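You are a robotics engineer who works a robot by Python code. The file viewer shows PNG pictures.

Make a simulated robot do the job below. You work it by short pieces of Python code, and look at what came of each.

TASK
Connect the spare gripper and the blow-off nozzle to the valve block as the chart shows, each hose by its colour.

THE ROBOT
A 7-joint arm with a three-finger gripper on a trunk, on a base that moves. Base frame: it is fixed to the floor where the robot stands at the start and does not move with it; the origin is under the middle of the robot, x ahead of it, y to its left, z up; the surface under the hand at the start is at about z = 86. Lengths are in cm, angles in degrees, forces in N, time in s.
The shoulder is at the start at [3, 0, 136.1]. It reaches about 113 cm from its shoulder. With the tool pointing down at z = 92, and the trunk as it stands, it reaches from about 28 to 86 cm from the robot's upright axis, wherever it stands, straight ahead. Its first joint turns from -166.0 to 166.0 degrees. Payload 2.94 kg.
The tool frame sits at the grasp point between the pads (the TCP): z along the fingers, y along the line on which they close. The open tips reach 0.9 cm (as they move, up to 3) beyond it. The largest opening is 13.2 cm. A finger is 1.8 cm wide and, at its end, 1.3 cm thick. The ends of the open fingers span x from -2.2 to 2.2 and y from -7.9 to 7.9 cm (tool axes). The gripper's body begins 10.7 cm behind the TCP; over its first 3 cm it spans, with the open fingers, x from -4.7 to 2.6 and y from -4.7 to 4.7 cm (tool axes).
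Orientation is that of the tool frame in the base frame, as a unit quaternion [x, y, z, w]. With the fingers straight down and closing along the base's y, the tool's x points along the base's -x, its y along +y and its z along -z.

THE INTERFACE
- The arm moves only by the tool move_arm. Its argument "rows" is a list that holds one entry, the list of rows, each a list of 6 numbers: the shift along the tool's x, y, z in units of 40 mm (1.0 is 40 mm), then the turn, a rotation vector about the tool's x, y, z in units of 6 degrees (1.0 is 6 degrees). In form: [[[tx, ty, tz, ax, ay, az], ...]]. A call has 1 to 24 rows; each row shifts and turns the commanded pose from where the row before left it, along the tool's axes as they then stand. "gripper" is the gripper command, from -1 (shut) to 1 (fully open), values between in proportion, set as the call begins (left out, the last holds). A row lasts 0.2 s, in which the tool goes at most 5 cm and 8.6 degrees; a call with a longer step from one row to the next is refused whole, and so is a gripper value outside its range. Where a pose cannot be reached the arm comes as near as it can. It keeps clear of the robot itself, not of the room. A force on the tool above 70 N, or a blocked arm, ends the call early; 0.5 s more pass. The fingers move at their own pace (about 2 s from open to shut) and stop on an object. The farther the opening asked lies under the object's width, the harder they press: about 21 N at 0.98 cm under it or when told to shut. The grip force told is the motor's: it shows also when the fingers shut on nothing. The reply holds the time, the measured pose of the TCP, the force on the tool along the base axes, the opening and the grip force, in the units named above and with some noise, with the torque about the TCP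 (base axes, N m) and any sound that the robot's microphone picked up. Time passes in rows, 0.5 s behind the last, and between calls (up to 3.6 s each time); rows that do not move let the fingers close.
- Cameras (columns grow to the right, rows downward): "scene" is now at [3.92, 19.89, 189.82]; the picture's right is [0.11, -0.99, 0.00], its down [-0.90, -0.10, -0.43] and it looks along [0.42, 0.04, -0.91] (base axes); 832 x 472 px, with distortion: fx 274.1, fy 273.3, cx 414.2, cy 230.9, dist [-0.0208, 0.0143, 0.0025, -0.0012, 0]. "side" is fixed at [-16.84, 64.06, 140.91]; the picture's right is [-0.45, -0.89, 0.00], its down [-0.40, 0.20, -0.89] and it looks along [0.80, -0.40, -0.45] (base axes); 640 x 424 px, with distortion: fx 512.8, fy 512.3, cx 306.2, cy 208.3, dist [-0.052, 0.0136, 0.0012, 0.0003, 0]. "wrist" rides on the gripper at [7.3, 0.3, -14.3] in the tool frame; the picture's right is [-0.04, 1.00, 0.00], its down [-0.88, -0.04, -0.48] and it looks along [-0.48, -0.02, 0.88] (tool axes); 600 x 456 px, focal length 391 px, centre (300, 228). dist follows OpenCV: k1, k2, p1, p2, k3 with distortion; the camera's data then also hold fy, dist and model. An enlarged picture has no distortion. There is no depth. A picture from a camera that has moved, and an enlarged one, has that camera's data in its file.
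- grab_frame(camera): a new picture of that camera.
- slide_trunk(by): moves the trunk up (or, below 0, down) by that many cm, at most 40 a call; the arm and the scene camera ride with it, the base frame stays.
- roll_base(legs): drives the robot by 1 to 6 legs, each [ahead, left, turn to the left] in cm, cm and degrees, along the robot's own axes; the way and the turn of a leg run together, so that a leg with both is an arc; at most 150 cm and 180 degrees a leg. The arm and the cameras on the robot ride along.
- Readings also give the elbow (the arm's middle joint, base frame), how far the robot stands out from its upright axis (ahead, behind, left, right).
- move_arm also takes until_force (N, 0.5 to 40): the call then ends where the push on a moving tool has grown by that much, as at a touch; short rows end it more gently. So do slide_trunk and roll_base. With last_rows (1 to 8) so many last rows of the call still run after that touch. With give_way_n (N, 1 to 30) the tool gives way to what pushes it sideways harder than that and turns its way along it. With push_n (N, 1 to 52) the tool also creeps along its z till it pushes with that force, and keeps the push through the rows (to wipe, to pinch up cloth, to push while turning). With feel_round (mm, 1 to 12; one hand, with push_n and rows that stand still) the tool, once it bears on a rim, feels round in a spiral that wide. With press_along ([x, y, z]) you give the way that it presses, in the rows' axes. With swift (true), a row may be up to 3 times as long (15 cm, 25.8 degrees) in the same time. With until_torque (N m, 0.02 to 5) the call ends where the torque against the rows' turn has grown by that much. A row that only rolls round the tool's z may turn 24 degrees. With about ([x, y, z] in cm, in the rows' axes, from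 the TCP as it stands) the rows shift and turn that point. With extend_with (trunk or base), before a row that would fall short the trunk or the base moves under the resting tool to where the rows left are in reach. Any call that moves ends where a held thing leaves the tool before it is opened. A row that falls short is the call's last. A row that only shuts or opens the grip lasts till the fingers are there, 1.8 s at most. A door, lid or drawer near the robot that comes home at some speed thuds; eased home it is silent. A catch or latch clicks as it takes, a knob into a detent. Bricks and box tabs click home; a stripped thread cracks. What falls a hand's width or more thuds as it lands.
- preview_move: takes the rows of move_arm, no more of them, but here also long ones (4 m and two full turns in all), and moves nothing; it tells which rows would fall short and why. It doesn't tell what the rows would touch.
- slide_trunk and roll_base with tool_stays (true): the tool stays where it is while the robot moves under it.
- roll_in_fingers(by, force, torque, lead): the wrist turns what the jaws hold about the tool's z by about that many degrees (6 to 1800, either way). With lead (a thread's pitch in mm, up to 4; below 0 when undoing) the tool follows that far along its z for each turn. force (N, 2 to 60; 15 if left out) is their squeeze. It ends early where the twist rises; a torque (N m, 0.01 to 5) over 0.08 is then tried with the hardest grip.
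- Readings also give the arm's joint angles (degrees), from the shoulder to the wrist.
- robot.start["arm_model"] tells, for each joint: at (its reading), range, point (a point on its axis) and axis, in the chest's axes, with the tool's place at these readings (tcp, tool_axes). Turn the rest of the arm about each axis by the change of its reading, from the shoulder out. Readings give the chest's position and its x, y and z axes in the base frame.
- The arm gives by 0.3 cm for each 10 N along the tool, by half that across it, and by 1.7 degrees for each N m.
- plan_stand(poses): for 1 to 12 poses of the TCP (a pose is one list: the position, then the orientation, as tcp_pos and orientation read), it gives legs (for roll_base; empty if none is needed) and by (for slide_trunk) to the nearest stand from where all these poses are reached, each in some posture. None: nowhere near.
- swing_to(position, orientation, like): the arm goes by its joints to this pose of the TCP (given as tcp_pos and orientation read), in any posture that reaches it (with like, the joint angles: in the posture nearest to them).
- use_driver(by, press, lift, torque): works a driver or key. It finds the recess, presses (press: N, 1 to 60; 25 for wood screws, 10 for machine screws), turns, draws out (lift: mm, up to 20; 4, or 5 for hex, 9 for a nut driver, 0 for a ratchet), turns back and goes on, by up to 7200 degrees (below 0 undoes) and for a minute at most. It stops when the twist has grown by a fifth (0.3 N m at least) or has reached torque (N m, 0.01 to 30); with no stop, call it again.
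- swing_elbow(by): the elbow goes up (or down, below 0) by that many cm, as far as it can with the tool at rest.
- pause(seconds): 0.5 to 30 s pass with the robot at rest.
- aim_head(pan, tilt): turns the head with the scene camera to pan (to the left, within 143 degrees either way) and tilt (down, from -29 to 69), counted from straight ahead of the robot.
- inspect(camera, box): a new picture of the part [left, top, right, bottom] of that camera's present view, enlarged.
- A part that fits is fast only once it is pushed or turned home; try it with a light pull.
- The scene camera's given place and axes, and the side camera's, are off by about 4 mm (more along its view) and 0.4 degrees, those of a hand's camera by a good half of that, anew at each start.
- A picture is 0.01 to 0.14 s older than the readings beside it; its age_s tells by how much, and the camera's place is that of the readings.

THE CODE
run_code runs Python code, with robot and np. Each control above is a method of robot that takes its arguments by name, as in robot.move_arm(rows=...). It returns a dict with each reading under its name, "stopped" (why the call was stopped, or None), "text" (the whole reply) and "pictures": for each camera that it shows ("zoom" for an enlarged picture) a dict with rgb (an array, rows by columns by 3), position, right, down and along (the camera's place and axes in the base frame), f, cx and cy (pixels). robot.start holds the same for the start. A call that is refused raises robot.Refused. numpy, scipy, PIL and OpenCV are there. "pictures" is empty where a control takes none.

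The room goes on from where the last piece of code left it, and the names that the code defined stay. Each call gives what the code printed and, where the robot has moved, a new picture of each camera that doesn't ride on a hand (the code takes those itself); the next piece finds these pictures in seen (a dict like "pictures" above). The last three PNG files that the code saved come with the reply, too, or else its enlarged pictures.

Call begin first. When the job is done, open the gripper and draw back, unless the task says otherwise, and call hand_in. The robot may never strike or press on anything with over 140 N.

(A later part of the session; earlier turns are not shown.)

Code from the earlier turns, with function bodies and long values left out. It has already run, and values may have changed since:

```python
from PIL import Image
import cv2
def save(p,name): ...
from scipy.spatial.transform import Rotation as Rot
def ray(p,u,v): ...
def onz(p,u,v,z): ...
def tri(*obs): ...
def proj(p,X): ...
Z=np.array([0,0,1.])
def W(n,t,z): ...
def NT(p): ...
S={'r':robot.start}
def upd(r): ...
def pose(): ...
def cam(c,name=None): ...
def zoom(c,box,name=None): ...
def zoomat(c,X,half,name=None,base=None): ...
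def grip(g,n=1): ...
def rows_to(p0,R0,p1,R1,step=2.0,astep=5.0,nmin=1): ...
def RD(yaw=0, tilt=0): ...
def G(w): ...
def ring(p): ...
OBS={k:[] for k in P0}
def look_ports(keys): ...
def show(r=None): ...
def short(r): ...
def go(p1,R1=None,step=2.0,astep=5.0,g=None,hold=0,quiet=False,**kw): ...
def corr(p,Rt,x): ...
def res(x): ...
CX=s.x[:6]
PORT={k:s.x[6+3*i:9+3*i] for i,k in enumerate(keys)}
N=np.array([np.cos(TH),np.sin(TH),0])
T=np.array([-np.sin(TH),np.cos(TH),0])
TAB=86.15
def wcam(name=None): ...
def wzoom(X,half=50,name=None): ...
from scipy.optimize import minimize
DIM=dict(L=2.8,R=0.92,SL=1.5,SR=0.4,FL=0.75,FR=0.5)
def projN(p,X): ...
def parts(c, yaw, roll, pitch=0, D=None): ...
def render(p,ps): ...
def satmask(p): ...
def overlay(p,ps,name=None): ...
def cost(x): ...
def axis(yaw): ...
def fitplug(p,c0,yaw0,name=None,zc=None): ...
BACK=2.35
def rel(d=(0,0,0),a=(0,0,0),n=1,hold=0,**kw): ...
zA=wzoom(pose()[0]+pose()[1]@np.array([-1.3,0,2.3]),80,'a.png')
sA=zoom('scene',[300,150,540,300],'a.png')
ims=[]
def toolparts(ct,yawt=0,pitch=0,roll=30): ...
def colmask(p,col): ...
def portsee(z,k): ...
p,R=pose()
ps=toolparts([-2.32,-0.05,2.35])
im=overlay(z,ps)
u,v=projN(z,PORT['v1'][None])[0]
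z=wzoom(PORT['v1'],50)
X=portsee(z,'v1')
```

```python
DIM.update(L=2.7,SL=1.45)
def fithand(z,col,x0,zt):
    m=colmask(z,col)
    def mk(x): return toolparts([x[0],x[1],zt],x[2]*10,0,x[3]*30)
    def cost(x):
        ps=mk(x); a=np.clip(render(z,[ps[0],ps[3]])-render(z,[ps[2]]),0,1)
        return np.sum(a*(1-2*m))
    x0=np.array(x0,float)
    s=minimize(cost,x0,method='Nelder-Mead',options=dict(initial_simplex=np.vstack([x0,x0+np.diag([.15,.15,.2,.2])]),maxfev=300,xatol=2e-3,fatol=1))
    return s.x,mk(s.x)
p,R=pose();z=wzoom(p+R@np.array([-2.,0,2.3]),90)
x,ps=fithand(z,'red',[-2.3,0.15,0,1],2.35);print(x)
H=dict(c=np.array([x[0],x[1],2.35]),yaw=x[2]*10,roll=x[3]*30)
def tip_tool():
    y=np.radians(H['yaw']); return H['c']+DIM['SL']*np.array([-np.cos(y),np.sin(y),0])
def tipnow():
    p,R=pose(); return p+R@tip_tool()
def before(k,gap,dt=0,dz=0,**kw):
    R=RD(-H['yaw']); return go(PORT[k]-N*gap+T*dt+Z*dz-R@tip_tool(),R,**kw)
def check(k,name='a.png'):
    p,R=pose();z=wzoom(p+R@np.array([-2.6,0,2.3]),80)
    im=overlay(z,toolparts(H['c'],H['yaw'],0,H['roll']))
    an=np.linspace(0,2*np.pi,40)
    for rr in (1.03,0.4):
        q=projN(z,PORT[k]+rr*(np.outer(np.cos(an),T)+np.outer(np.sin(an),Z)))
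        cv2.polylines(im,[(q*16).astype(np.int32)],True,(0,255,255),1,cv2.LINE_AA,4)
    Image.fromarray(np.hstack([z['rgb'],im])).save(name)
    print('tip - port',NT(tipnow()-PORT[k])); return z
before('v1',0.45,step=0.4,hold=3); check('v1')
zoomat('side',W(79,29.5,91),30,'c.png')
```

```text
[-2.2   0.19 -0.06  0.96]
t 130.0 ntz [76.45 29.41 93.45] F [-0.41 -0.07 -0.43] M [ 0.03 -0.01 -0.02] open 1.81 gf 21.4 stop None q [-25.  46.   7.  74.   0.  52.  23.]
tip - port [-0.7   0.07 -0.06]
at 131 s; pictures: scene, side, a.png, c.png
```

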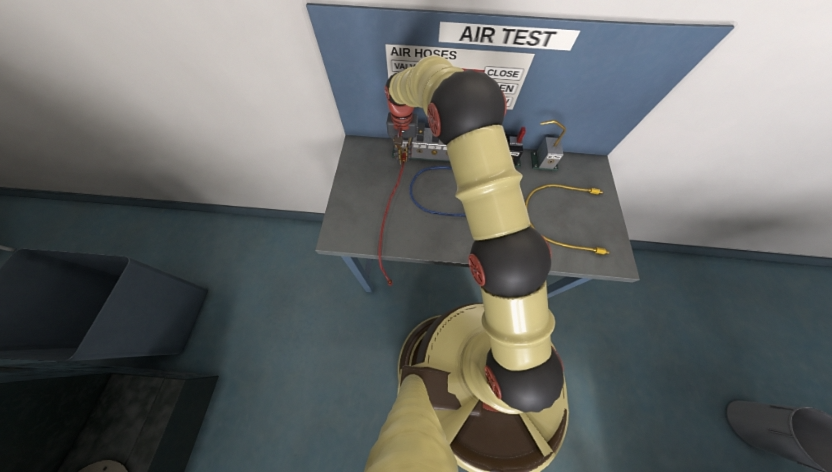

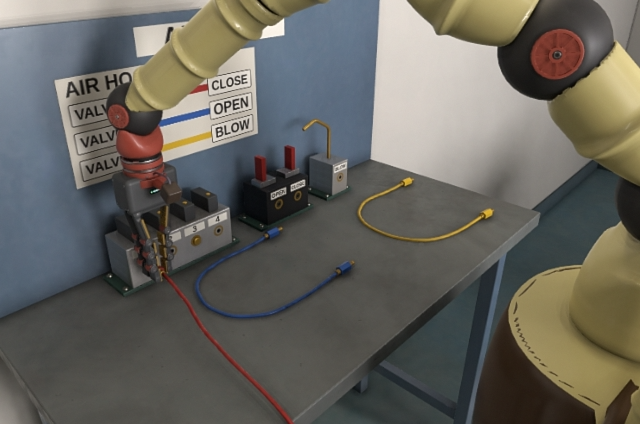

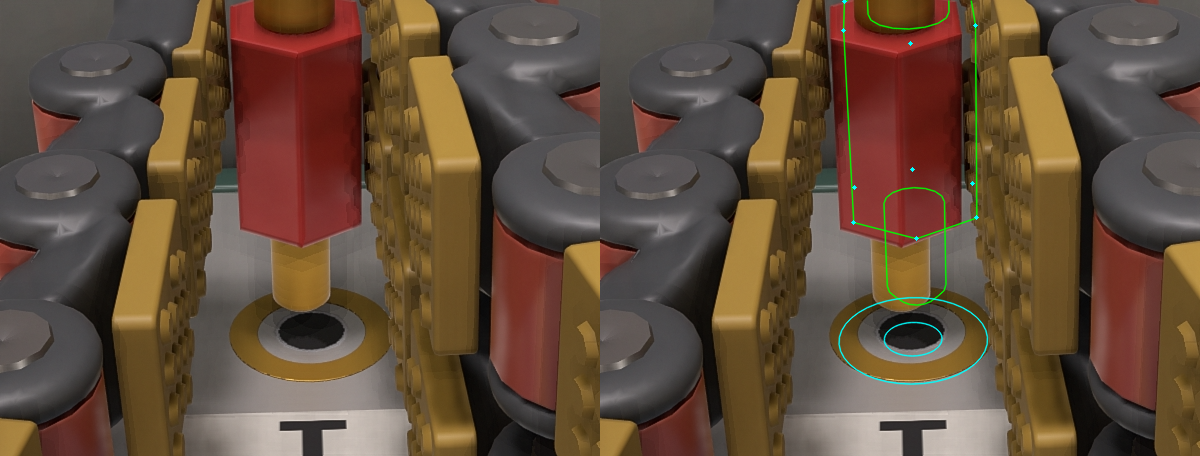

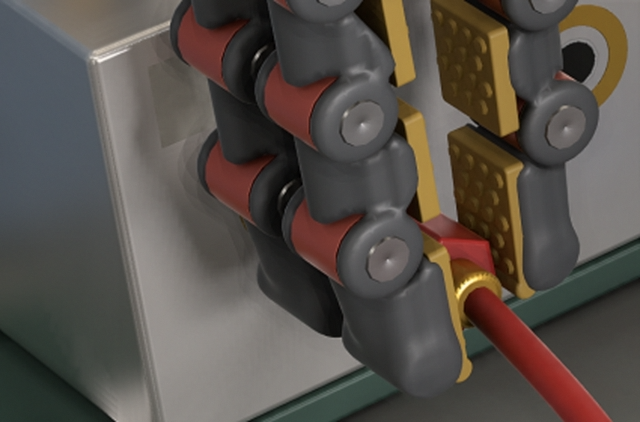

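```python
cs=[];Rs=[]
for k in OBS:
    for z,u,v,e,(pt,Rt) in OBS[k]:
        cs.append(Rt.T@(z['position']-pt)); Rs.append(Rt.T@np.column_stack([z['right'],z['down'],z['along']]))
cs=np.array(cs);print(np.median(cs,0),cs.std(0))
CT=np.median(cs,0);CR=Rot.from_matrix(np.array(Rs)).mean().as_matrix();print(CR, np.degrees((Rot.from_matrix(np.array(Rs))*Rot.from_matrix(CR).inv()).as_rotvec()).std(0))
def tool_of(p):
    Rc=np.column_stack([p['right'],p['down'],p['along']]);R=Rot.from_matrix(Rc@CR.T).as_matrix()
    return np.array(p['position'])-R@CT,R
r=robot.grab_frame(camera='wrist');print(r.keys())
for i in range(4):
    p,R=tool_of(cam('wrist'));print(NT(p),np.degrees(Rot.from_matrix(R@RD(0).T).as_rotvec()))
for i in range(3):
    upd(robot.pause(seconds=0.5));p,R=pose();print('r',NT(p),np.degrees(Rot.from_matrix(R@RD(0).T).as_rotvec()))
    p,R=tool_of(cam('wrist'));print(NT(p),np.degrees(Rot.from_matrix(R@RD(0).T).as_rotvec()))
```

```text
[  7.34   0.3  -14.37] [0.1  0.07 0.08]
[[-0.04 -0.88 -0.48]
 [ 1.   -0.04 -0.02]
 [ 0.   -0.48  0.88]] [0.09 0.07 0.08]
dict_keys(['stopped', 'text', 'taken', 'pictures'])
[76.43 29.43 93.35] [-0.04  0.03  0.76]
[76.43 29.43 93.35] [-0.04  0.03  0.76]
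[76.43 29.43 93.35] [-0.04  0.03  0.76]
[76.43 29.43 93.35] [-0.04  0.03  0.76]
r [76.46 29.41 93.43] [-0.11 -0.02  0.77]
[76.43 29.43 93.34] [-0.04  0.03  0.76]
r [76.46 29.41 93.43] [-0.11 -0.02  0.77]
[76.43 29.43 93.34] [-0.04  0.03  0.76]
r [76.46 29.41 93.43] [-0.11 -0.02  0.77]
[76.43 29.43 93.35] [-0.03  0.03  0.76]
at 134 s; pictures: scene, side
```

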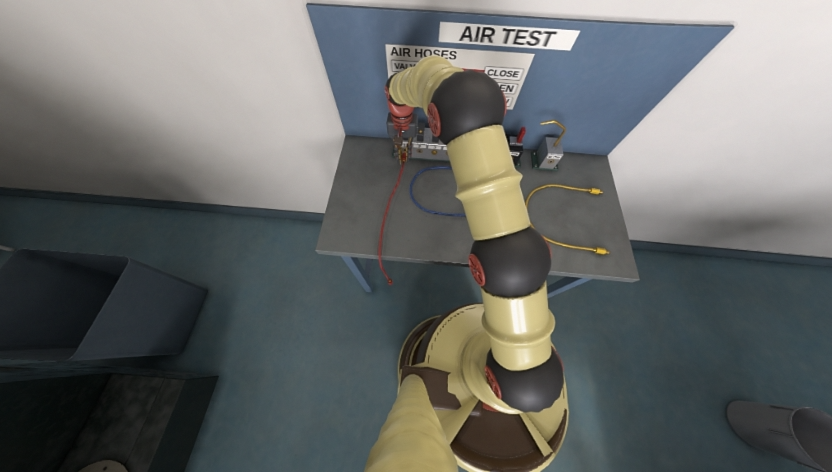

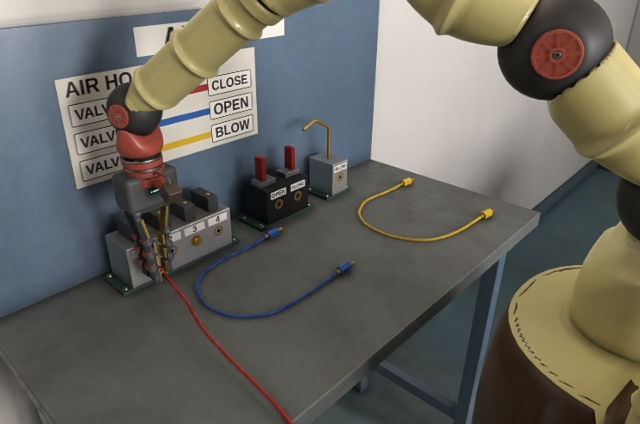

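```python
def wcam(name=None):
    p=cam('wrist',name); tp=tool_of(p); q=corr(p,tp[1],CX); q['tool']=tp; S['ct']=tp; return q
def wzoom(X,half=50,name=None):
    p=zoomat('wrist',X,half,name,base=wcam()); tp=tool_of(p); q=corr(p,tp[1],CX); q['tool']=tp; S['ct']=tp; return q
def toolparts(ct,yawt=0,pitch=0,roll=30):
    p,R=S['ct']
    a=R@np.array([-np.cos(np.radians(yawt))*np.cos(np.radians(pitch)),np.sin(np.radians(yawt))*np.cos(np.radians(pitch)),-np.sin(np.radians(pitch))])
    return parts(p+R@np.array(ct),np.degrees(np.arctan2(a@T,a@N)),roll,np.degrees(np.arcsin(a[2])))
def tipnow():
    p,R=S['ct']; return p+R@tip_tool()
def handzoom(x=-2.0,half=90,name=None):
    wcam();p,R=S['ct'];return wzoom(p+R@np.array([x,0,2.3]),half,name)
def check(k,name='a.png'):
    z=handzoom(-2.3,90)
    im=overlay(z,toolparts(H['c'],H['yaw'],0,H['roll']))
    an=np.linspace(0,2*np.pi,40)
    for rr in (1.1,0.44):
        q=projN(z,PORT[k]+rr*(np.outer(np.cos(an),T)+np.outer(np.sin(an),Z)))
        cv2.polylines(im,[(q*16).astype(np.int32)],True,(0,255,255),1,cv2.LINE_AA,4)
    Image.fromarray(np.hstack([z['rgb'],im])).save(name)
    d=NT(tipnow()-PORT[k]);print('tip - port',d); return d
def relw(d,**kw):
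    return rel(pose()[1].T@W(*d),**kw)
zt=(tool_of(zA)[1].T@(0*Z))[2]+2.3
z=handzoom()
x,ps=fithand(z,'red',[-2.3,0.1,0,1],zt);print(x)
H=dict(c=np.array([x[0],x[1],zt]),yaw=x[2]*10,roll=x[3]*30)
d=check('v1')
```

```text
[-2.32 -0.03 -0.11  0.93]
tip - port [-0.6  -0.14 -0.11]
at 134 s; pictures: a.png
```

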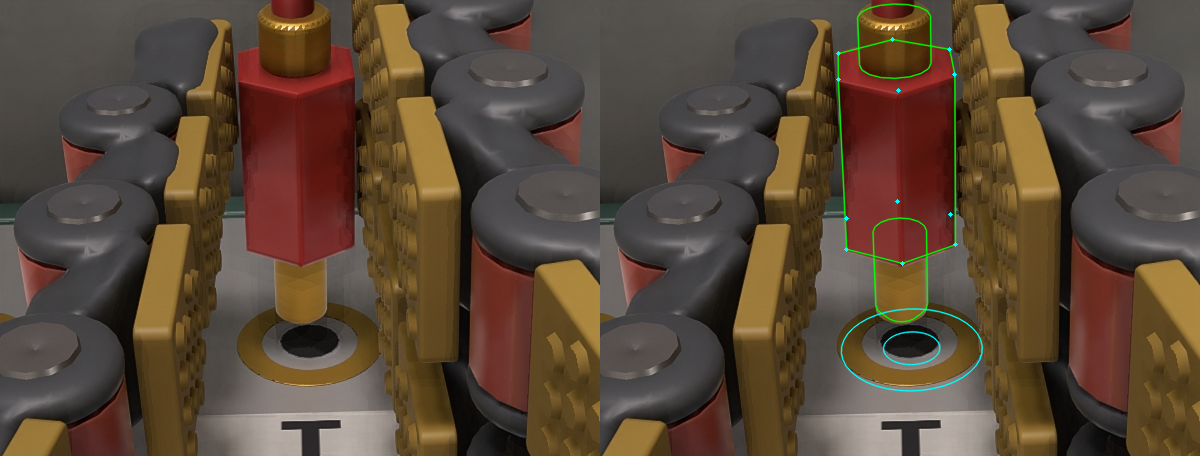

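```python
relw((0.2,0.12,0.04),hold=2); check('v1','a.png')
relw((1.7,0,0),n=17,until_force=6); check('v1','b.png')
```

```text
t 134.3 ntz [76.69 29.58 93.51] F [ 0.15  0.04 -0.27] M [ 0.02  0.02 -0.05] open 1.81 gf 21.2 stop None q [-25.  47.   7.  73.   0.  53.  23.]
tip - port [-0.33 -0.04 -0.08]
t 138.5 ntz [77.86 29.49 93.44] F [-2.68 -0.94  0.8 ] M [ 0.01  0.04 -0.03] open 1.81 gf 21.1 stop stopped in row 15: the force on the tool changed by as much as was asked; the commanded pose now lies on the row's line, as far along as the tool got q [-24.  48.   6.  71.   0.  54.  23.]
   !! stopped in row 15 : the force on the tool changed by as much as was asked; the commanded pose now lies on the row's line, as far along as the tool got
tip - port [ 0.92 -0.04 -0.14]
at 139 s; pictures: scene, side, a.png, b.png
```

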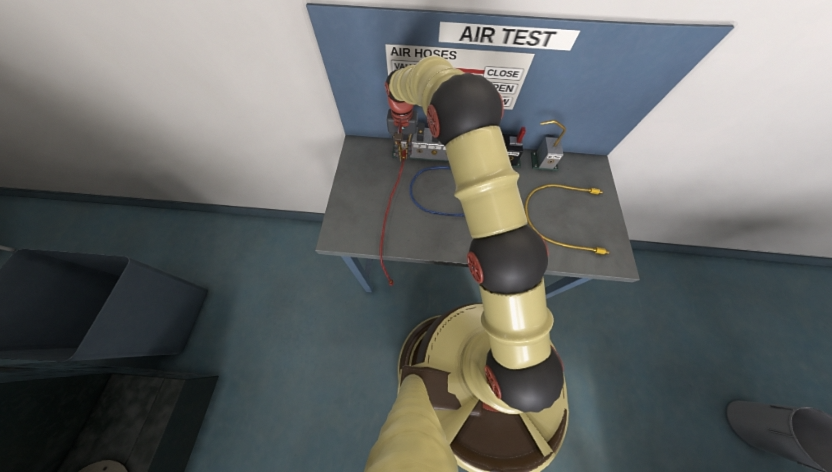

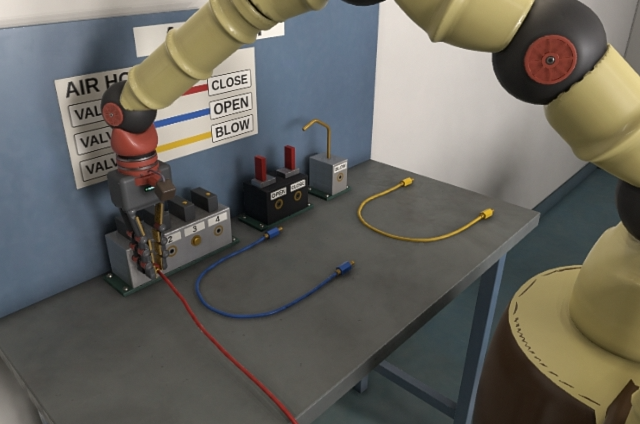

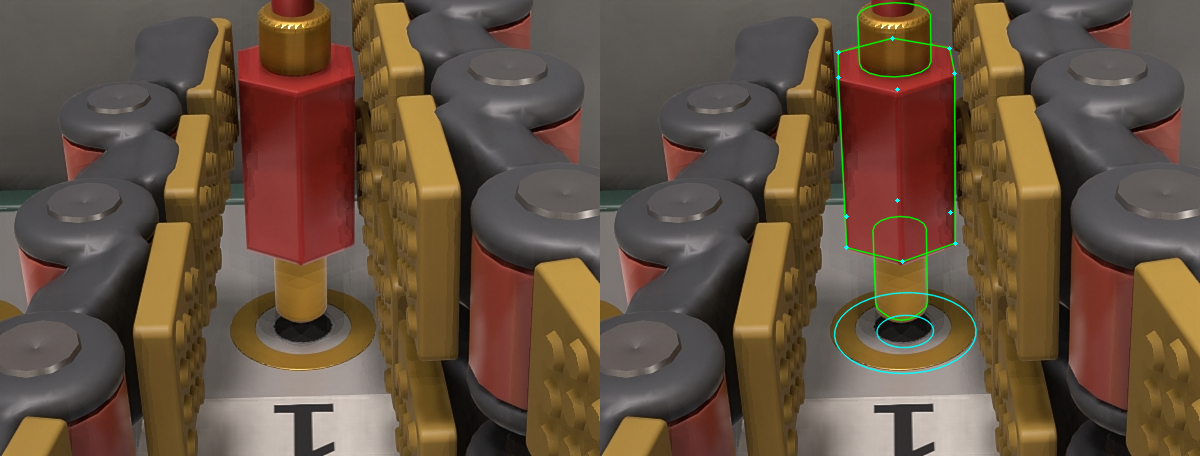

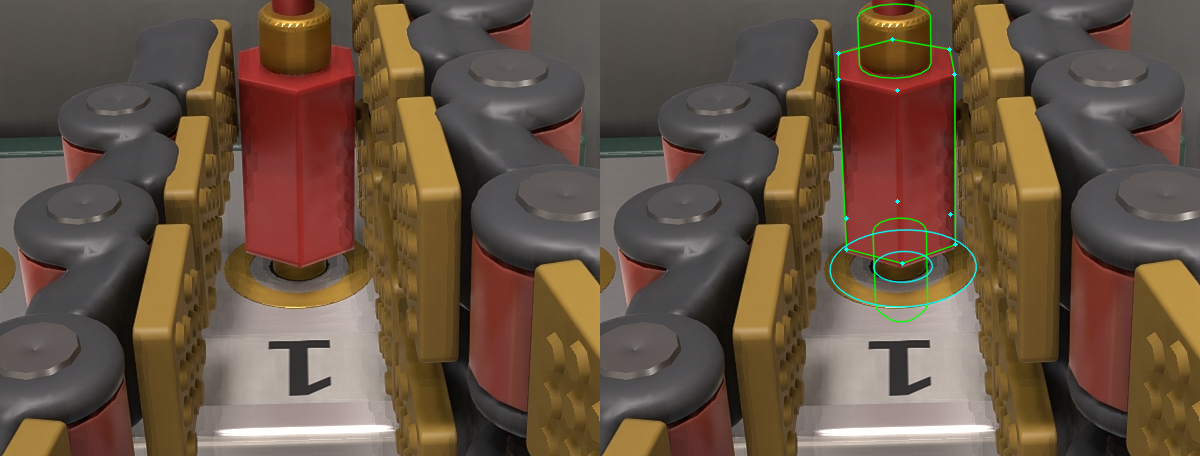

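```python
r=relw((0.9,-0.03,0.05),n=12,until_force=18); print(r['text']); check('v1','b.png')
zoomat('side',W(79,29.5,91),30,'c.png')
```

```text
t 141.3 ntz [78.02 29.53 93.29] F [-13.99  -0.45   1.6 ] M [-0.04  0.31 -0.06] open 1.81 gf 20.9 stop None q [-24.  50.   6.  69.   0.  56.  23.]
clock: 141.3
tcp_pos: [63.25, 54.39, 93.29]
orientation: [-0.18, 0.984, -0.002, -0.007]
force: [-13.0, -5.2, 1.6]
ft_torque: [-0.14, 0.28, -0.06]
opening: 1.81
finger_force: 20.9
joint angles: [-24.4, 49.8, 5.8, 69.4, 0.2, 55.5, 22.6]
elbow: [36.9, 29.08, 140.64]
joints allow a turn about the tool's z of: [150.0, -190.0]
trunk travel left (down, up): [-23.6, 30.4]
robot x, y, heading: [6.66, 2.3, 18.9]
stands out: [77.2, 27.3, 36.8, 27.0]
chest position: [6.9, 2.78, 117.06]
chest axes: [[0.9455, 0.3257, -0.0039], [-0.3257, 0.9455, -0.0032], [0.0026, 0.0043, 1.0]]
head pan, tilt: [6.1, 64.6]
tip - port [ 1.08 -0.05 -0.29]
at 141 s; pictures: scene, side, b.png, c.png
```

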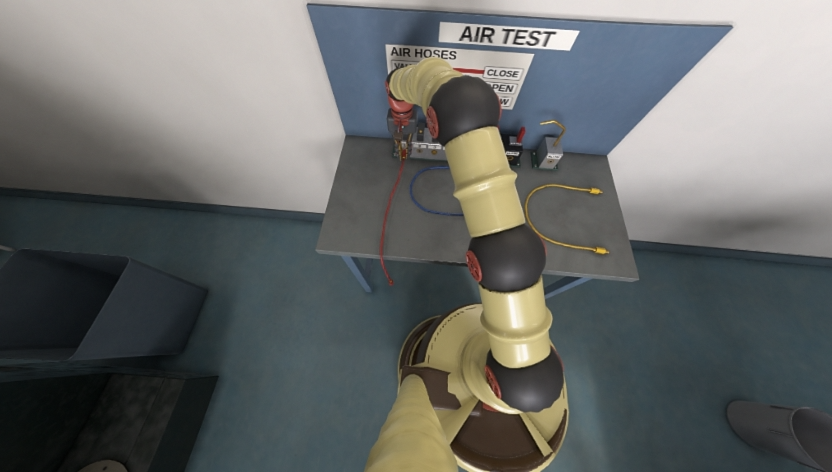

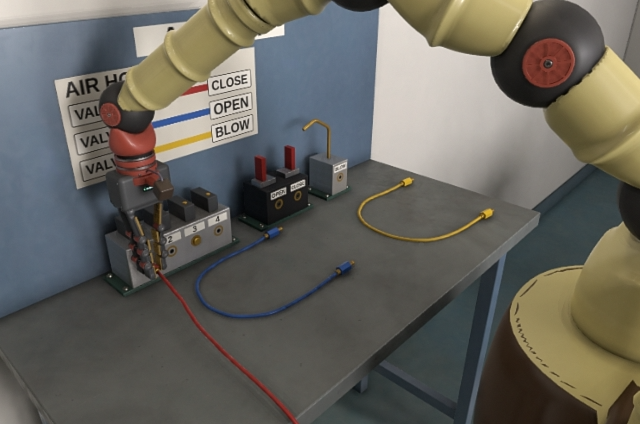

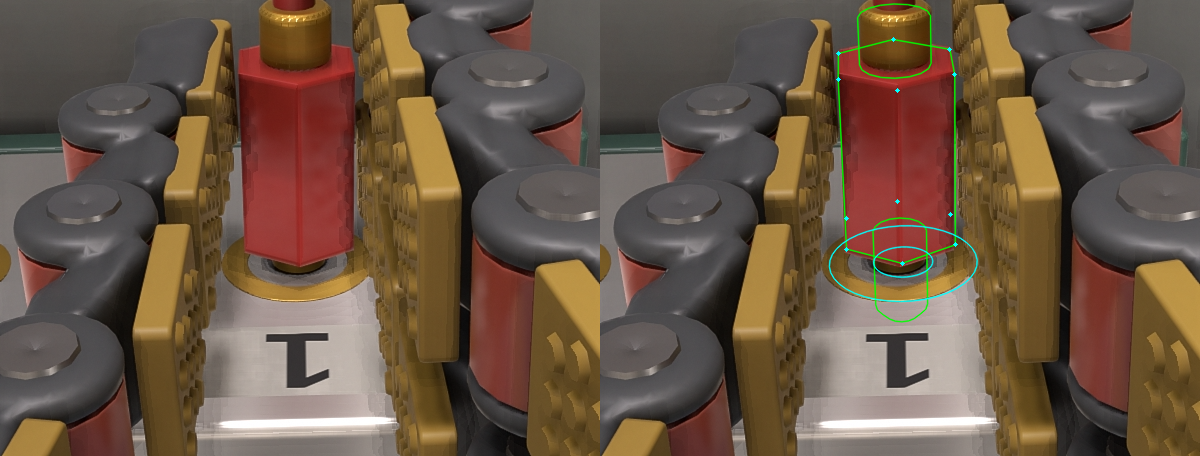

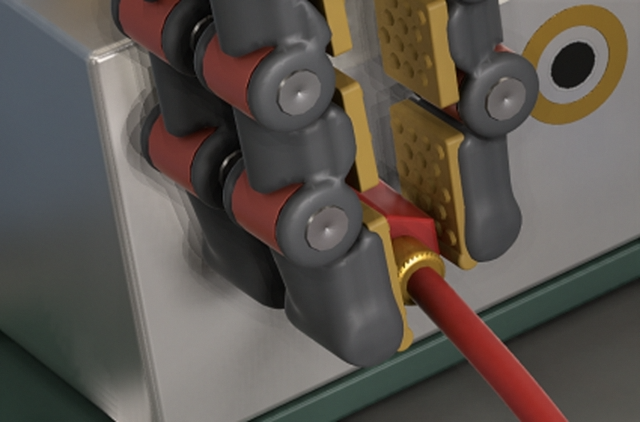

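```python
r=relw((0.0,0,0.2),n=2,hold=2); check('v1','a.png')
r=relw((0.6,0,0.15),n=8,until_force=14); print(r['text']); check('v1','b.png')
zoomat('side',W(79,29.5,91),30,'c.png')
```

```text
t 142.2 ntz [78.05 29.53 93.31] F [-12.97  -0.99  -1.68] M [ 0.01  0.37 -0.04] open 1.81 gf 21.3 stop None q [-24.  50.   6.  69.   0.  56.  22.]
tip - port [ 1.02  0.01 -0.33]
t 144.0 ntz [78.49 29.52 93.26] F [-15.77  -1.83  -1.9 ] M [-0.03  0.37 -0.01] open 1.81 gf 20.7 stop None q [-24.  51.   5.  68.   0.  57.  22.]
   !! heard : snap
clock: 144.0
tcp_pos: [63.7, 54.54, 93.26]
orientation: [-0.18, 0.984, -0.004, -0.01]
force: [-14.2, -7.1, -1.9]
ft_torque: [-0.16, 0.34, -0.01]
opening: 1.81
finger_force: 20.7
joint angles: [-24.2, 50.6, 5.4, 68.2, 0.3, 56.7, 22.3]
elbow: [37.4, 29.37, 140.41]
joints allow a turn about the tool's z of: [150.0, -190.0]
trunk travel left (down, up): [-23.6, 30.4]
robot x, y, heading: [6.66, 2.3, 18.9]
stands out: [77.8, 27.3, 36.8, 27.0]
chest position: [6.91, 2.81, 117.05]
chest axes: [[0.9454, 0.3258, -0.0041], [-0.3258, 0.9454, -0.0034], [0.0027, 0.0045, 1.0]]
head pan, tilt: [6.1, 64.6]
heard: snap
tip - port [ 1.38 -0.16 -0.25]
at 144 s; pictures: scene, side, a.png, b.png, c.png
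```

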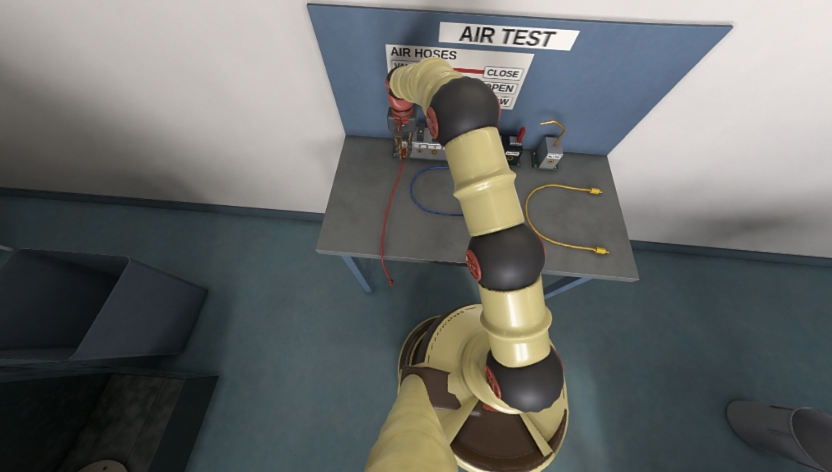

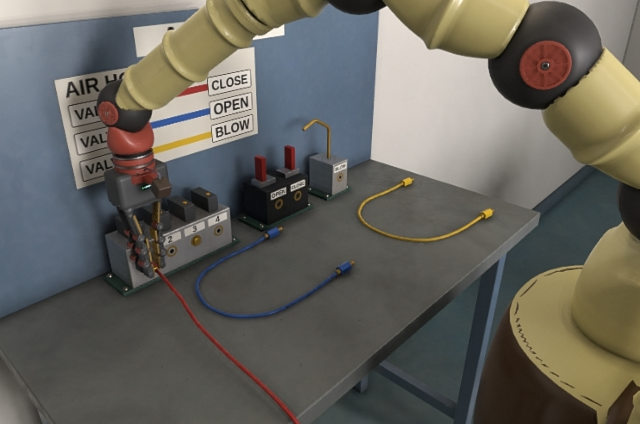

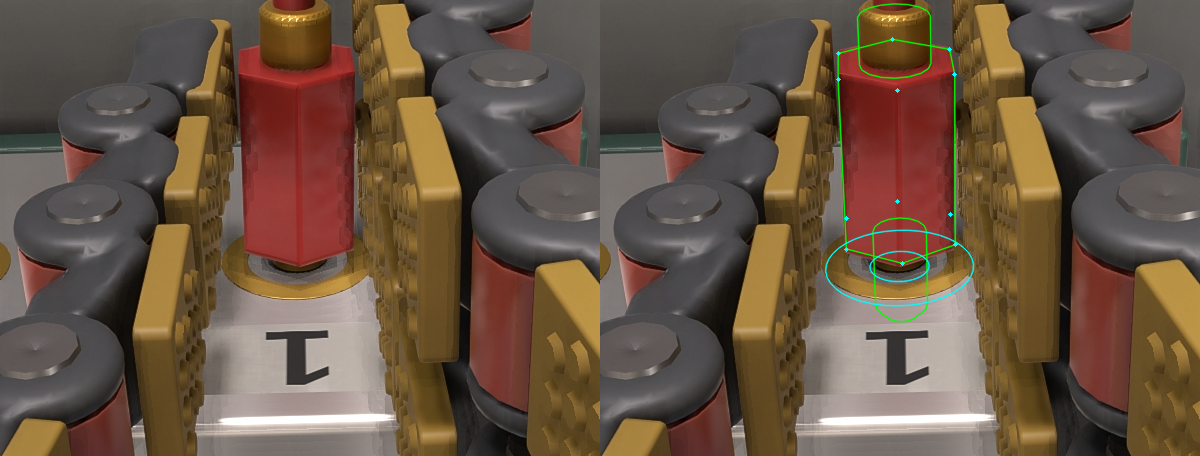

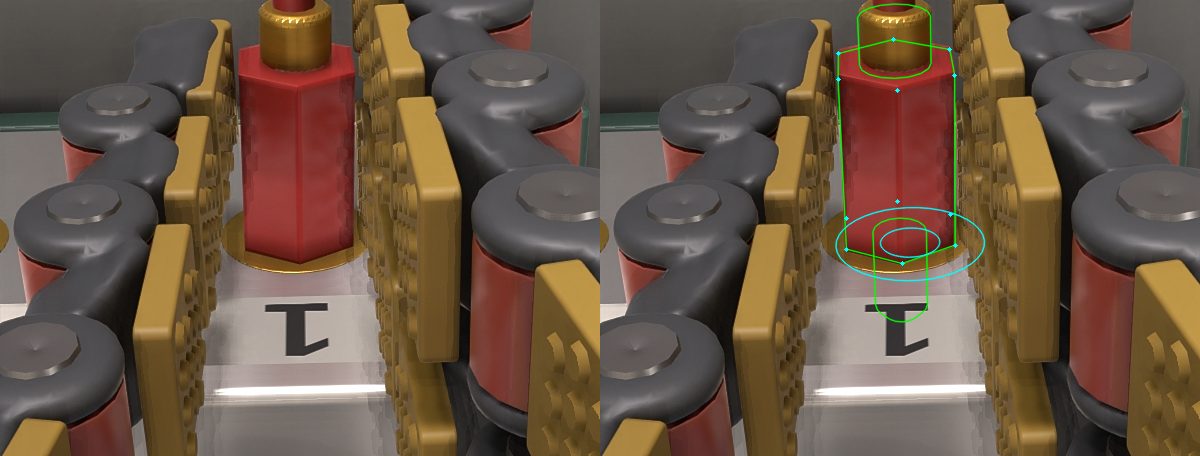

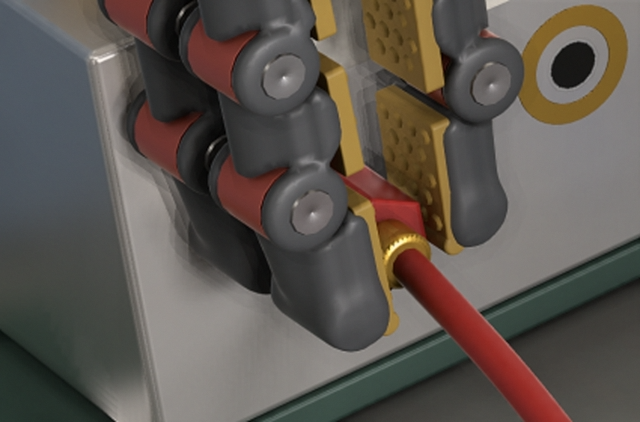

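```python
r=relw((-0.7,0,-0.3),n=4,hold=3)
r=relw((-0.35,0,-0.05),n=4,hold=3); check('v1','a.png')
```

```text
t 145.5 ntz [78.47 29.51 93.21] F [-2.11 -0.15 -2.61] M [0.05 0.12 0.03] open 1.81 gf 20.7 stop None q [-24.  49.   6.  70.   0.  55.  22.]
t 147.0 ntz [78.44 29.5  93.21] F [ 5.86 -1.31 -3.7 ] M [-0.04 -0.05  0.  ] open 1.81 gf 21.3 stop None q [-24.  49.   6.  70.  -0.  54.  23.]
tip - port [ 1.48  0.02 -0.11]
at 147 s; pictures: scene, side, a.png
```

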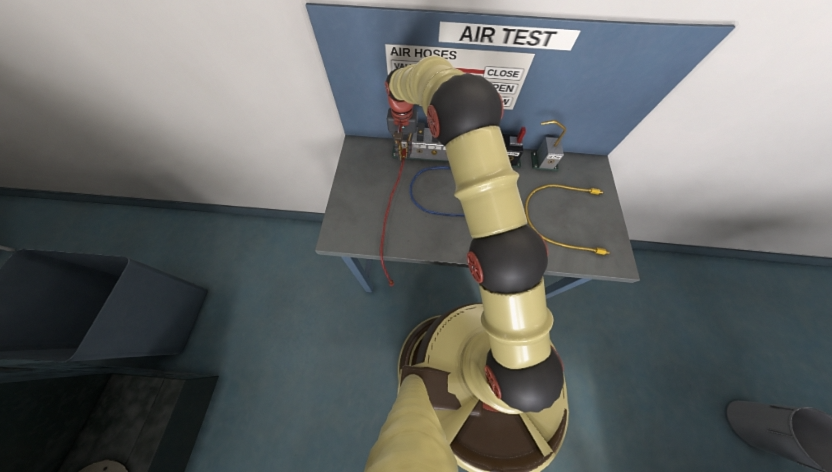

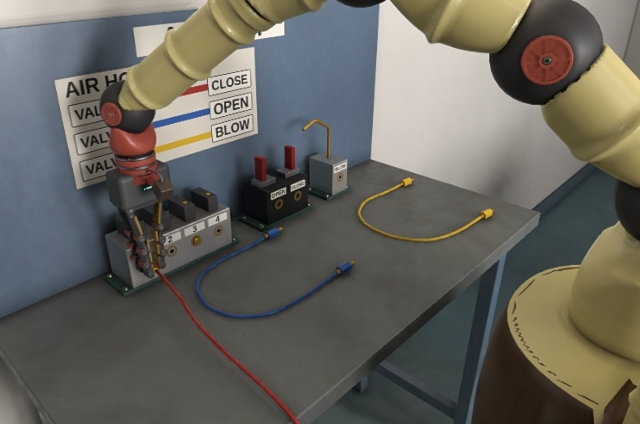

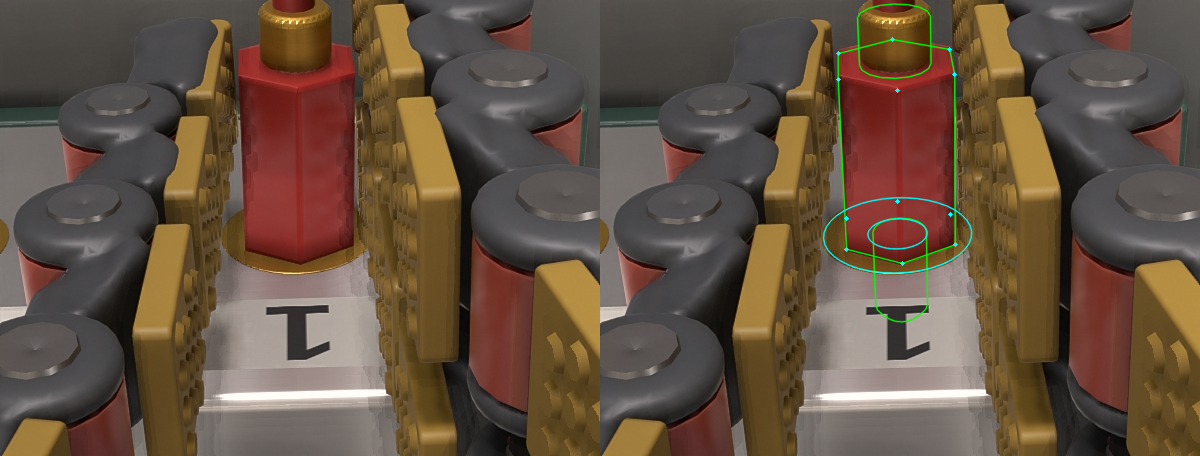

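```python
relw((0.25,0,-0.15),n=2,hold=1)
grip(G(3.6),3);show()
relw((-1.2,0,0.3),n=2)
go(pose()[0]+W(-2,0,6),RD(0),step=1.5,hold=2)
wzoom(PORT['v1']-N*1.5,60,'a.png')
go(W(70,10,100),RD(-60),step=2.5)
go(W(76.5,3.5,96),RD(-90),step=1.5,hold=3)
z=wzoom(W(77.8,1.3,87),70); c,yaw=fitplug(z,[77.7,0],-90,'b.png'); wcam('c.png')
```

```text
t 147.7 ntz [78.44 29.5  93.21] F [ 2.21 -1.23  0.1 ] M [-0.02 -0.08 -0.03] open 1.81 gf 20.5 stop None q [-24.  49.   6.  70.  -0.  54.  23.]
t 149.1 ntz [78.31 29.47 93.29] F [ 0.54 -0.09  0.59] M [-0.    0.02  0.02] open 3.58 gf 0.0 stop None q [-24.  49.   6.  70.   0.  55.  23.]
t 150.0 ntz [77.17 29.52 93.5 ] F [ 0.34 -0.23  0.3 ] M [0.02 0.02 0.  ] open 3.58 gf 0.0 stop None q [-25.  48.   7.  72.   0.  54.  23.]
t 151.5 ntz [75.2  29.37 99.49] F [ 0.25 -0.47  0.03] M [0.   0.   0.01] open 3.58 gf 0.0 stop None q [-25.  41.   6.  76.   0.  57.  24.]
t 154.5 ntz [69.77 10.2  99.93] F [ 0.44  0.05 -0.5 ] M [-0.01 -0.04 -0.01] open 3.58 gf 0.1 stop None q [-11.  26.  13.  95.   0.  46.  70.]
t 156.9 ntz [76.6   3.48 95.86] F [ 0.23 -0.09 -0.53] M [ 0.01 -0.01 -0.01] open 3.58 gf 0.0 stop None q [-4. 36. 12. 84.  0. 49. 93.]
plug front [77.67  0.08 87.07] yaw -89.5 roll 29 fit 0.99
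at 157 s; pictures: scene, side, a.png, b.png, c.png
```

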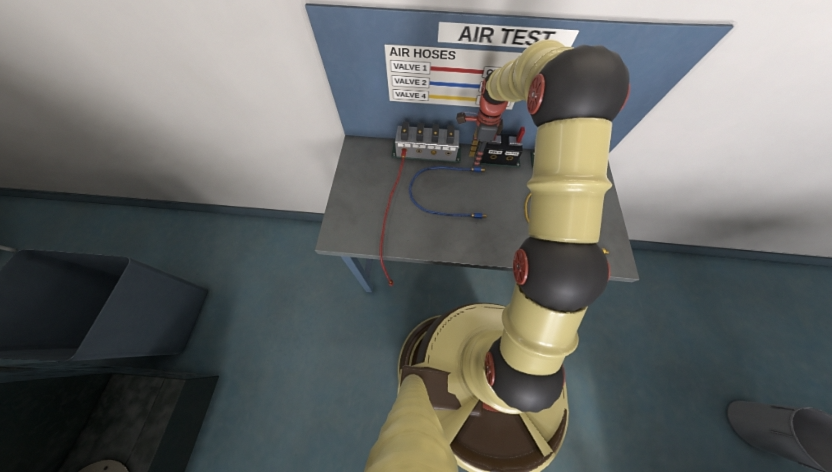

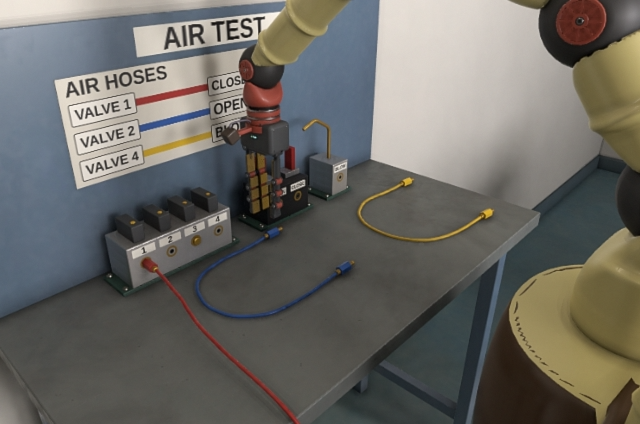

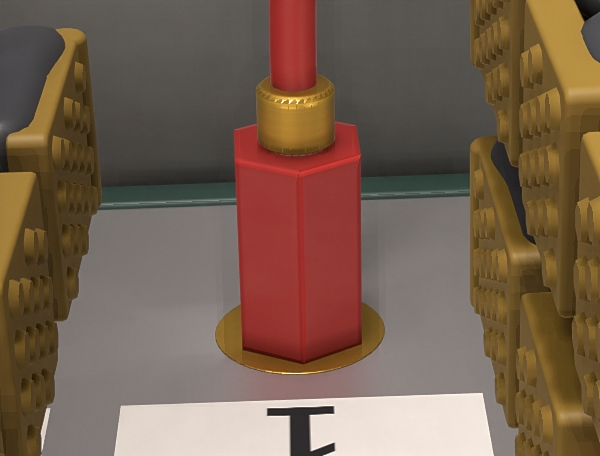

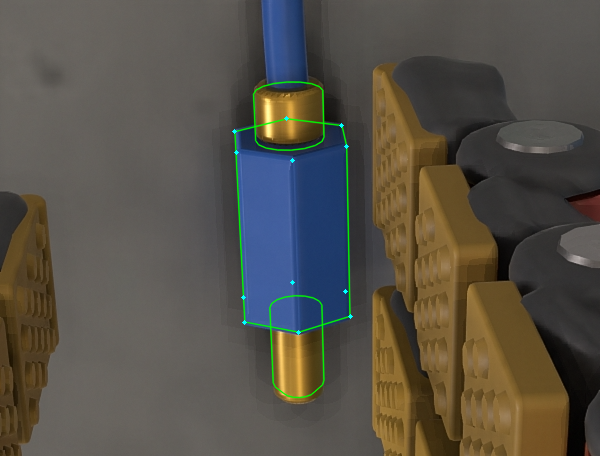

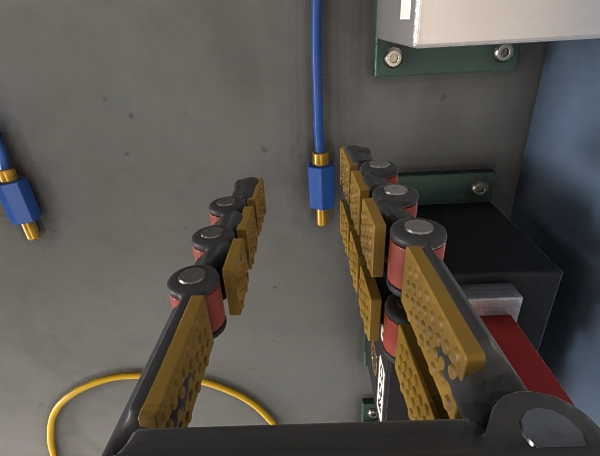

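```python
def descend(c,yaw,op=2.8,zg=89.12,dy=0,name='b.png'):
    a=axis(yaw); R=RD(yaw)
    tp=c-a*BACK+R[:,1]*dy; tp[2]=91.6
    go(tp,R,g=G(op),step=1.2,hold=3)
    z=wzoom(c-a*1.0,80); c,yaw=fitplug(z,NT(c),yaw)
    a=axis(yaw); R=RD(yaw)
    pc,Rc=S['ct']; tp=c-a*BACK+R[:,1]*dy; tp[2]=zg
    off=pose()[0]-pc; off[2]=0
    r=go(tp+off,R,step=0.4,until_force=4,hold=2)
    z=wzoom(c-a*1.0,85); c,yaw=fitplug(z,NT(c),yaw,name)
    p,R=S['ct'];print('in tool',R.T@(c-p),R.T@axis(yaw),'cam tcp',NT(p))
    return c,yaw
c,yaw=descend(c,yaw,2.6,dy=-0.1)
zoomat('side',c,35,'c.png')
```

```text
t 158.4 ntz [77.44  2.44 91.6 ] F [ 0.11 -0.32  0.17] M [0. 0. 0.] open 2.6 gf 0.1 stop None q [-3. 39. 13. 82.  0. 45. 91.]
plug front [77.6   0.04 87.07] yaw -89.6 roll 28 fit 0.98
t 160.4 ntz [77.54  2.6  89.29] F [ 0.29  0.27 -0.02] M [-0.01  0.   -0.02] open 2.6 gf 0.0 stop None q [-3. 41. 14. 81. -0. 44. 92.]
plug front [77.59  0.17 87.07] yaw -89.8 roll 28 fit 0.98
in tool [-2.33  0.09  2.21] [-1.  0.  0.] cam tcp [77.51  2.51 89.27]
at 160 s; pictures: scene, side, b.png, c.png
```

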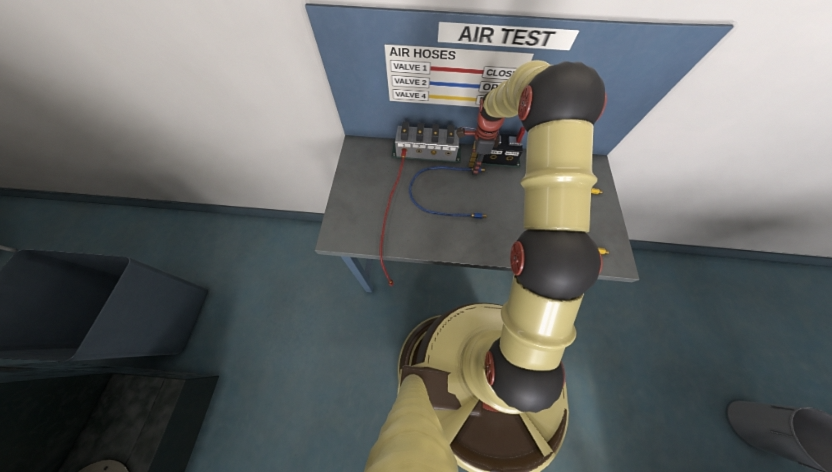

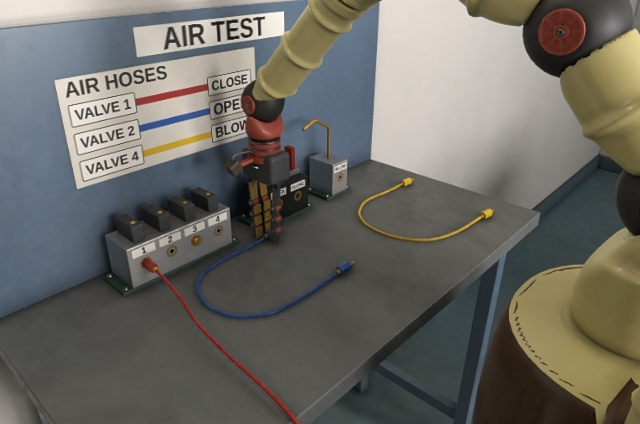

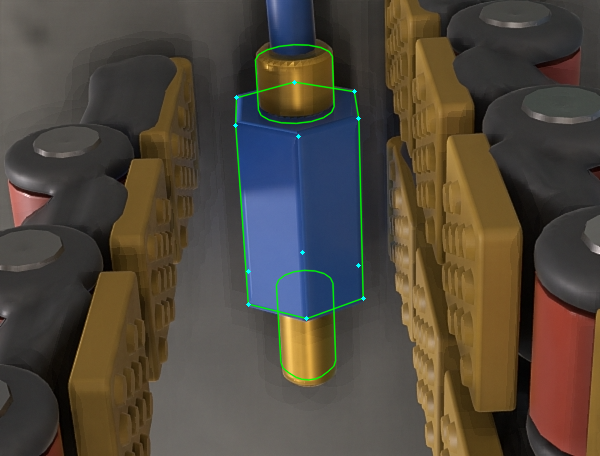

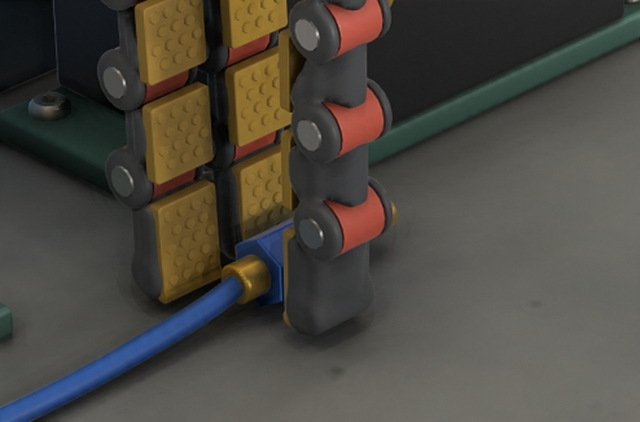

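```python
def brassmask(p):
    hsv=cv2.cvtColor(cv2.GaussianBlur(p['rgb'],(3,3),0),cv2.COLOR_RGB2HSV);h=hsv[...,0].astype(int)
    m=(h>9)&(h<35)&(hsv[...,1]>85)
    return cv2.morphologyEx(m.astype(np.uint8),cv2.MORPH_CLOSE,np.ones((9,9))).astype(float)
def mkH(x,zt):
    # x: front-face x, y, yaw/10, roll/30, pitch/10 ; zt = tool z of the axis at 1.6 cm behind the front face
    return dict(c=np.array([x[0],x[1],zt-1.6*np.sin(np.radians(x[4]*10))]),yaw=x[2]*10,roll=x[3]*30,pitch=x[4]*10)
def Hparts(H): return toolparts(H['c'],H['yaw'],H['pitch'],H['roll'])
def fithand2(z,col,zt,name=None):
    m=colmask(z,col);mb=brassmask(z)
    def cost(x):
        ps=Hparts(mkH(x,zt)); hx=render(z,[ps[0]]); fe=render(z,[ps[2]]); st=render(z,[ps[1]]); ho=render(z,[ps[3]])
        return np.sum(np.clip(hx-fe,0,1)*(1-2*m))+np.sum(np.clip(st-hx,0,1)*(1-2*mb))+np.sum(fe*(1-2*mb))
    x0=np.array([-2.3,0,0,1,0.])
    for i in range(2):
        s=minimize(cost,x0,method='Nelder-Mead',options=dict(initial_simplex=np.vstack([x0,x0+np.diag([.15,.15,.2,.2,.4])]),maxfev=350,xatol=2e-3,fatol=1)); x0=s.x
    h=mkH(s.x,zt); overlay(z,Hparts(h),name); print(h); return h
def tip_tool():
    y=np.radians(H['yaw']);pt=np.radians(H['pitch']); return H['c']+DIM['SL']*np.array([-np.cos(y)*np.cos(pt),np.sin(y)*np.cos(pt),-np.sin(pt)])
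rel((0,0.05,0.08),hold=1)
grip(-1,4);show()
z=handzoom(-1.5,85); zt=S['ct'][0][2]-87.07; print(zt)
H=fithand2(z,'blue',zt,'a.png')
p,R=pose()
go(p+W(-3,1,3),R,step=0.7,hold=2)
z=handzoom(-1.5,85);H=fithand2(z,'blue',zt,'b.png')
zoomat('side',tipnow(),35,'c.png')
```

```text
t 160.9 ntz [77.49  2.35 89.14] F [-0.15  0.16  0.2 ] M [-0.   -0.01  0.  ] open 2.6 gf 0.1 stop None q [-3. 41. 14. 81. -0. 44. 92.]
t 162.5 ntz [77.73  2.58 89.21] F [ 0.09 -0.08 -0.1 ] M [0.01 0.02 0.01] open 1.89 gf 21.3 stop None q [-3. 41. 14. 81. -0. 44. 92.]
1.991448433433277
{'c': array([-2.32, -0.01,  1.88]), 'yaw': np.float64(-0.590843164694199), 'roll': np.float64(31.478021501215046), 'pitch': np.float64(3.982153808583594)}
t 164.5 ntz [74.72  3.55 92.23] F [-0.15 -0.06 -0.13] M [ 0.03 -0.01  0.01] open 1.89 gf 21.2 stop None q [-4. 36. 15. 86. -0. 44. 93.]
{'c': array([-2.32, -0.01,  1.89]), 'yaw': np.float64(-0.3799715134646021), 'roll': np.float64(31.435034168722062), 'pitch': np.float64(3.7822828189204563)}
at 165 s; pictures: scene, side, a.png, b.png, c.png
```

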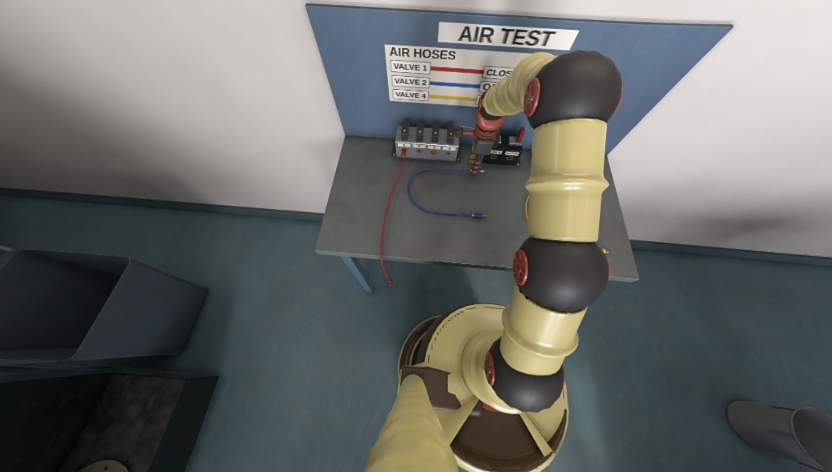

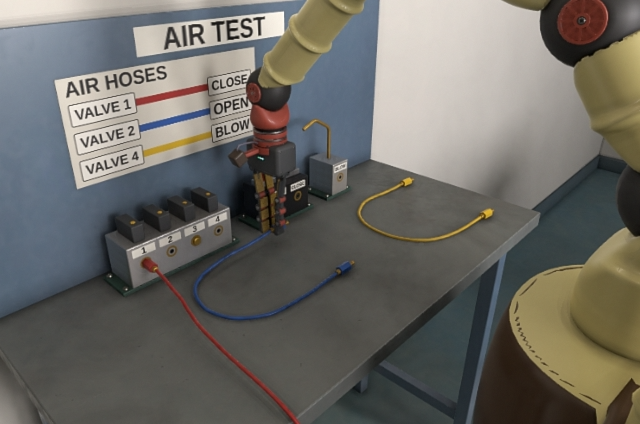

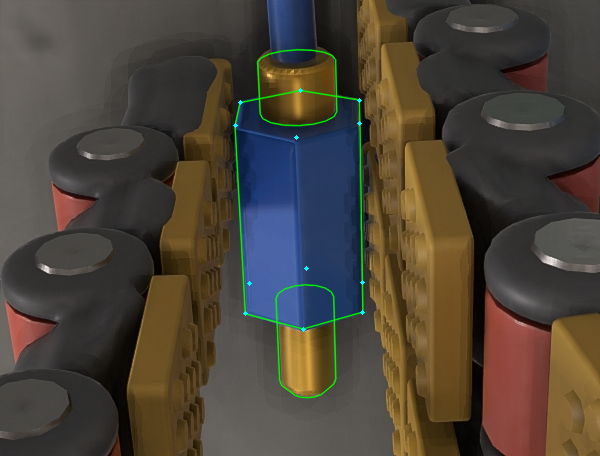

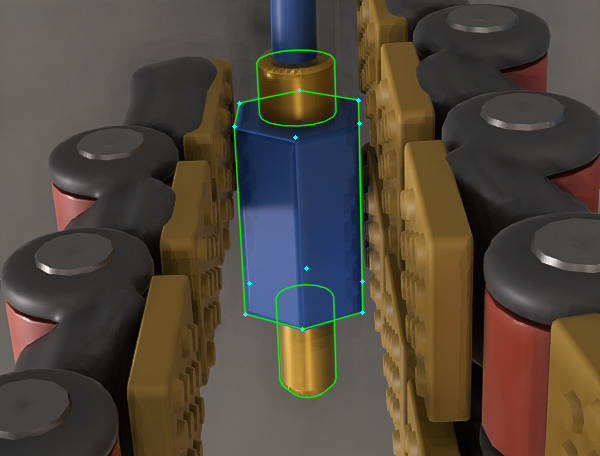

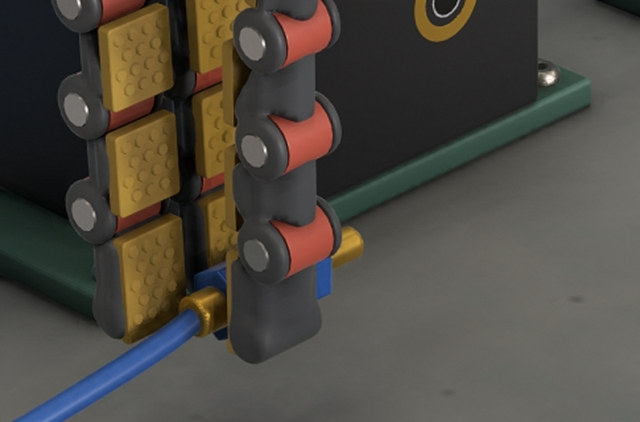

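```python
ims=[]
for n,t,y in [(74,8,-70),(74,13,-45),(74,19,-20)]:
    go(W(n,t,92.3),RD(y),step=0.8,astep=3,hold=1)
    ims.append(cam('side')['rgb'][150:,:500])
Image.fromarray(np.hstack(ims)).save('a.png')
```

```text
t 166.6 ntz [73.96  7.89 92.33] F [ 1.67  0.78 -0.3 ] M [ 0.01 -0.   -0.01] open 1.89 gf 21.0 stop None q [-8. 34. 15. 87.  0. 42. 77.]
t 168.9 ntz [74.05 13.08 92.26] F [-0.61 -0.52  0.8 ] M [ 0.01 -0.   -0.01] open 1.89 gf 20.4 stop None q [-12.  36.  15.  85.   0.  44.  56.]
t 171.3 ntz [73.96 18.95 92.21] F [-0.63 -1.15  1.5 ] M [-0.01 -0.01 -0.03] open 1.89 gf 20.8 stop None q [-18.  37.  15.  83.  -0.  45.  37.]
at 171 s; pictures: scene, side, a.png
```

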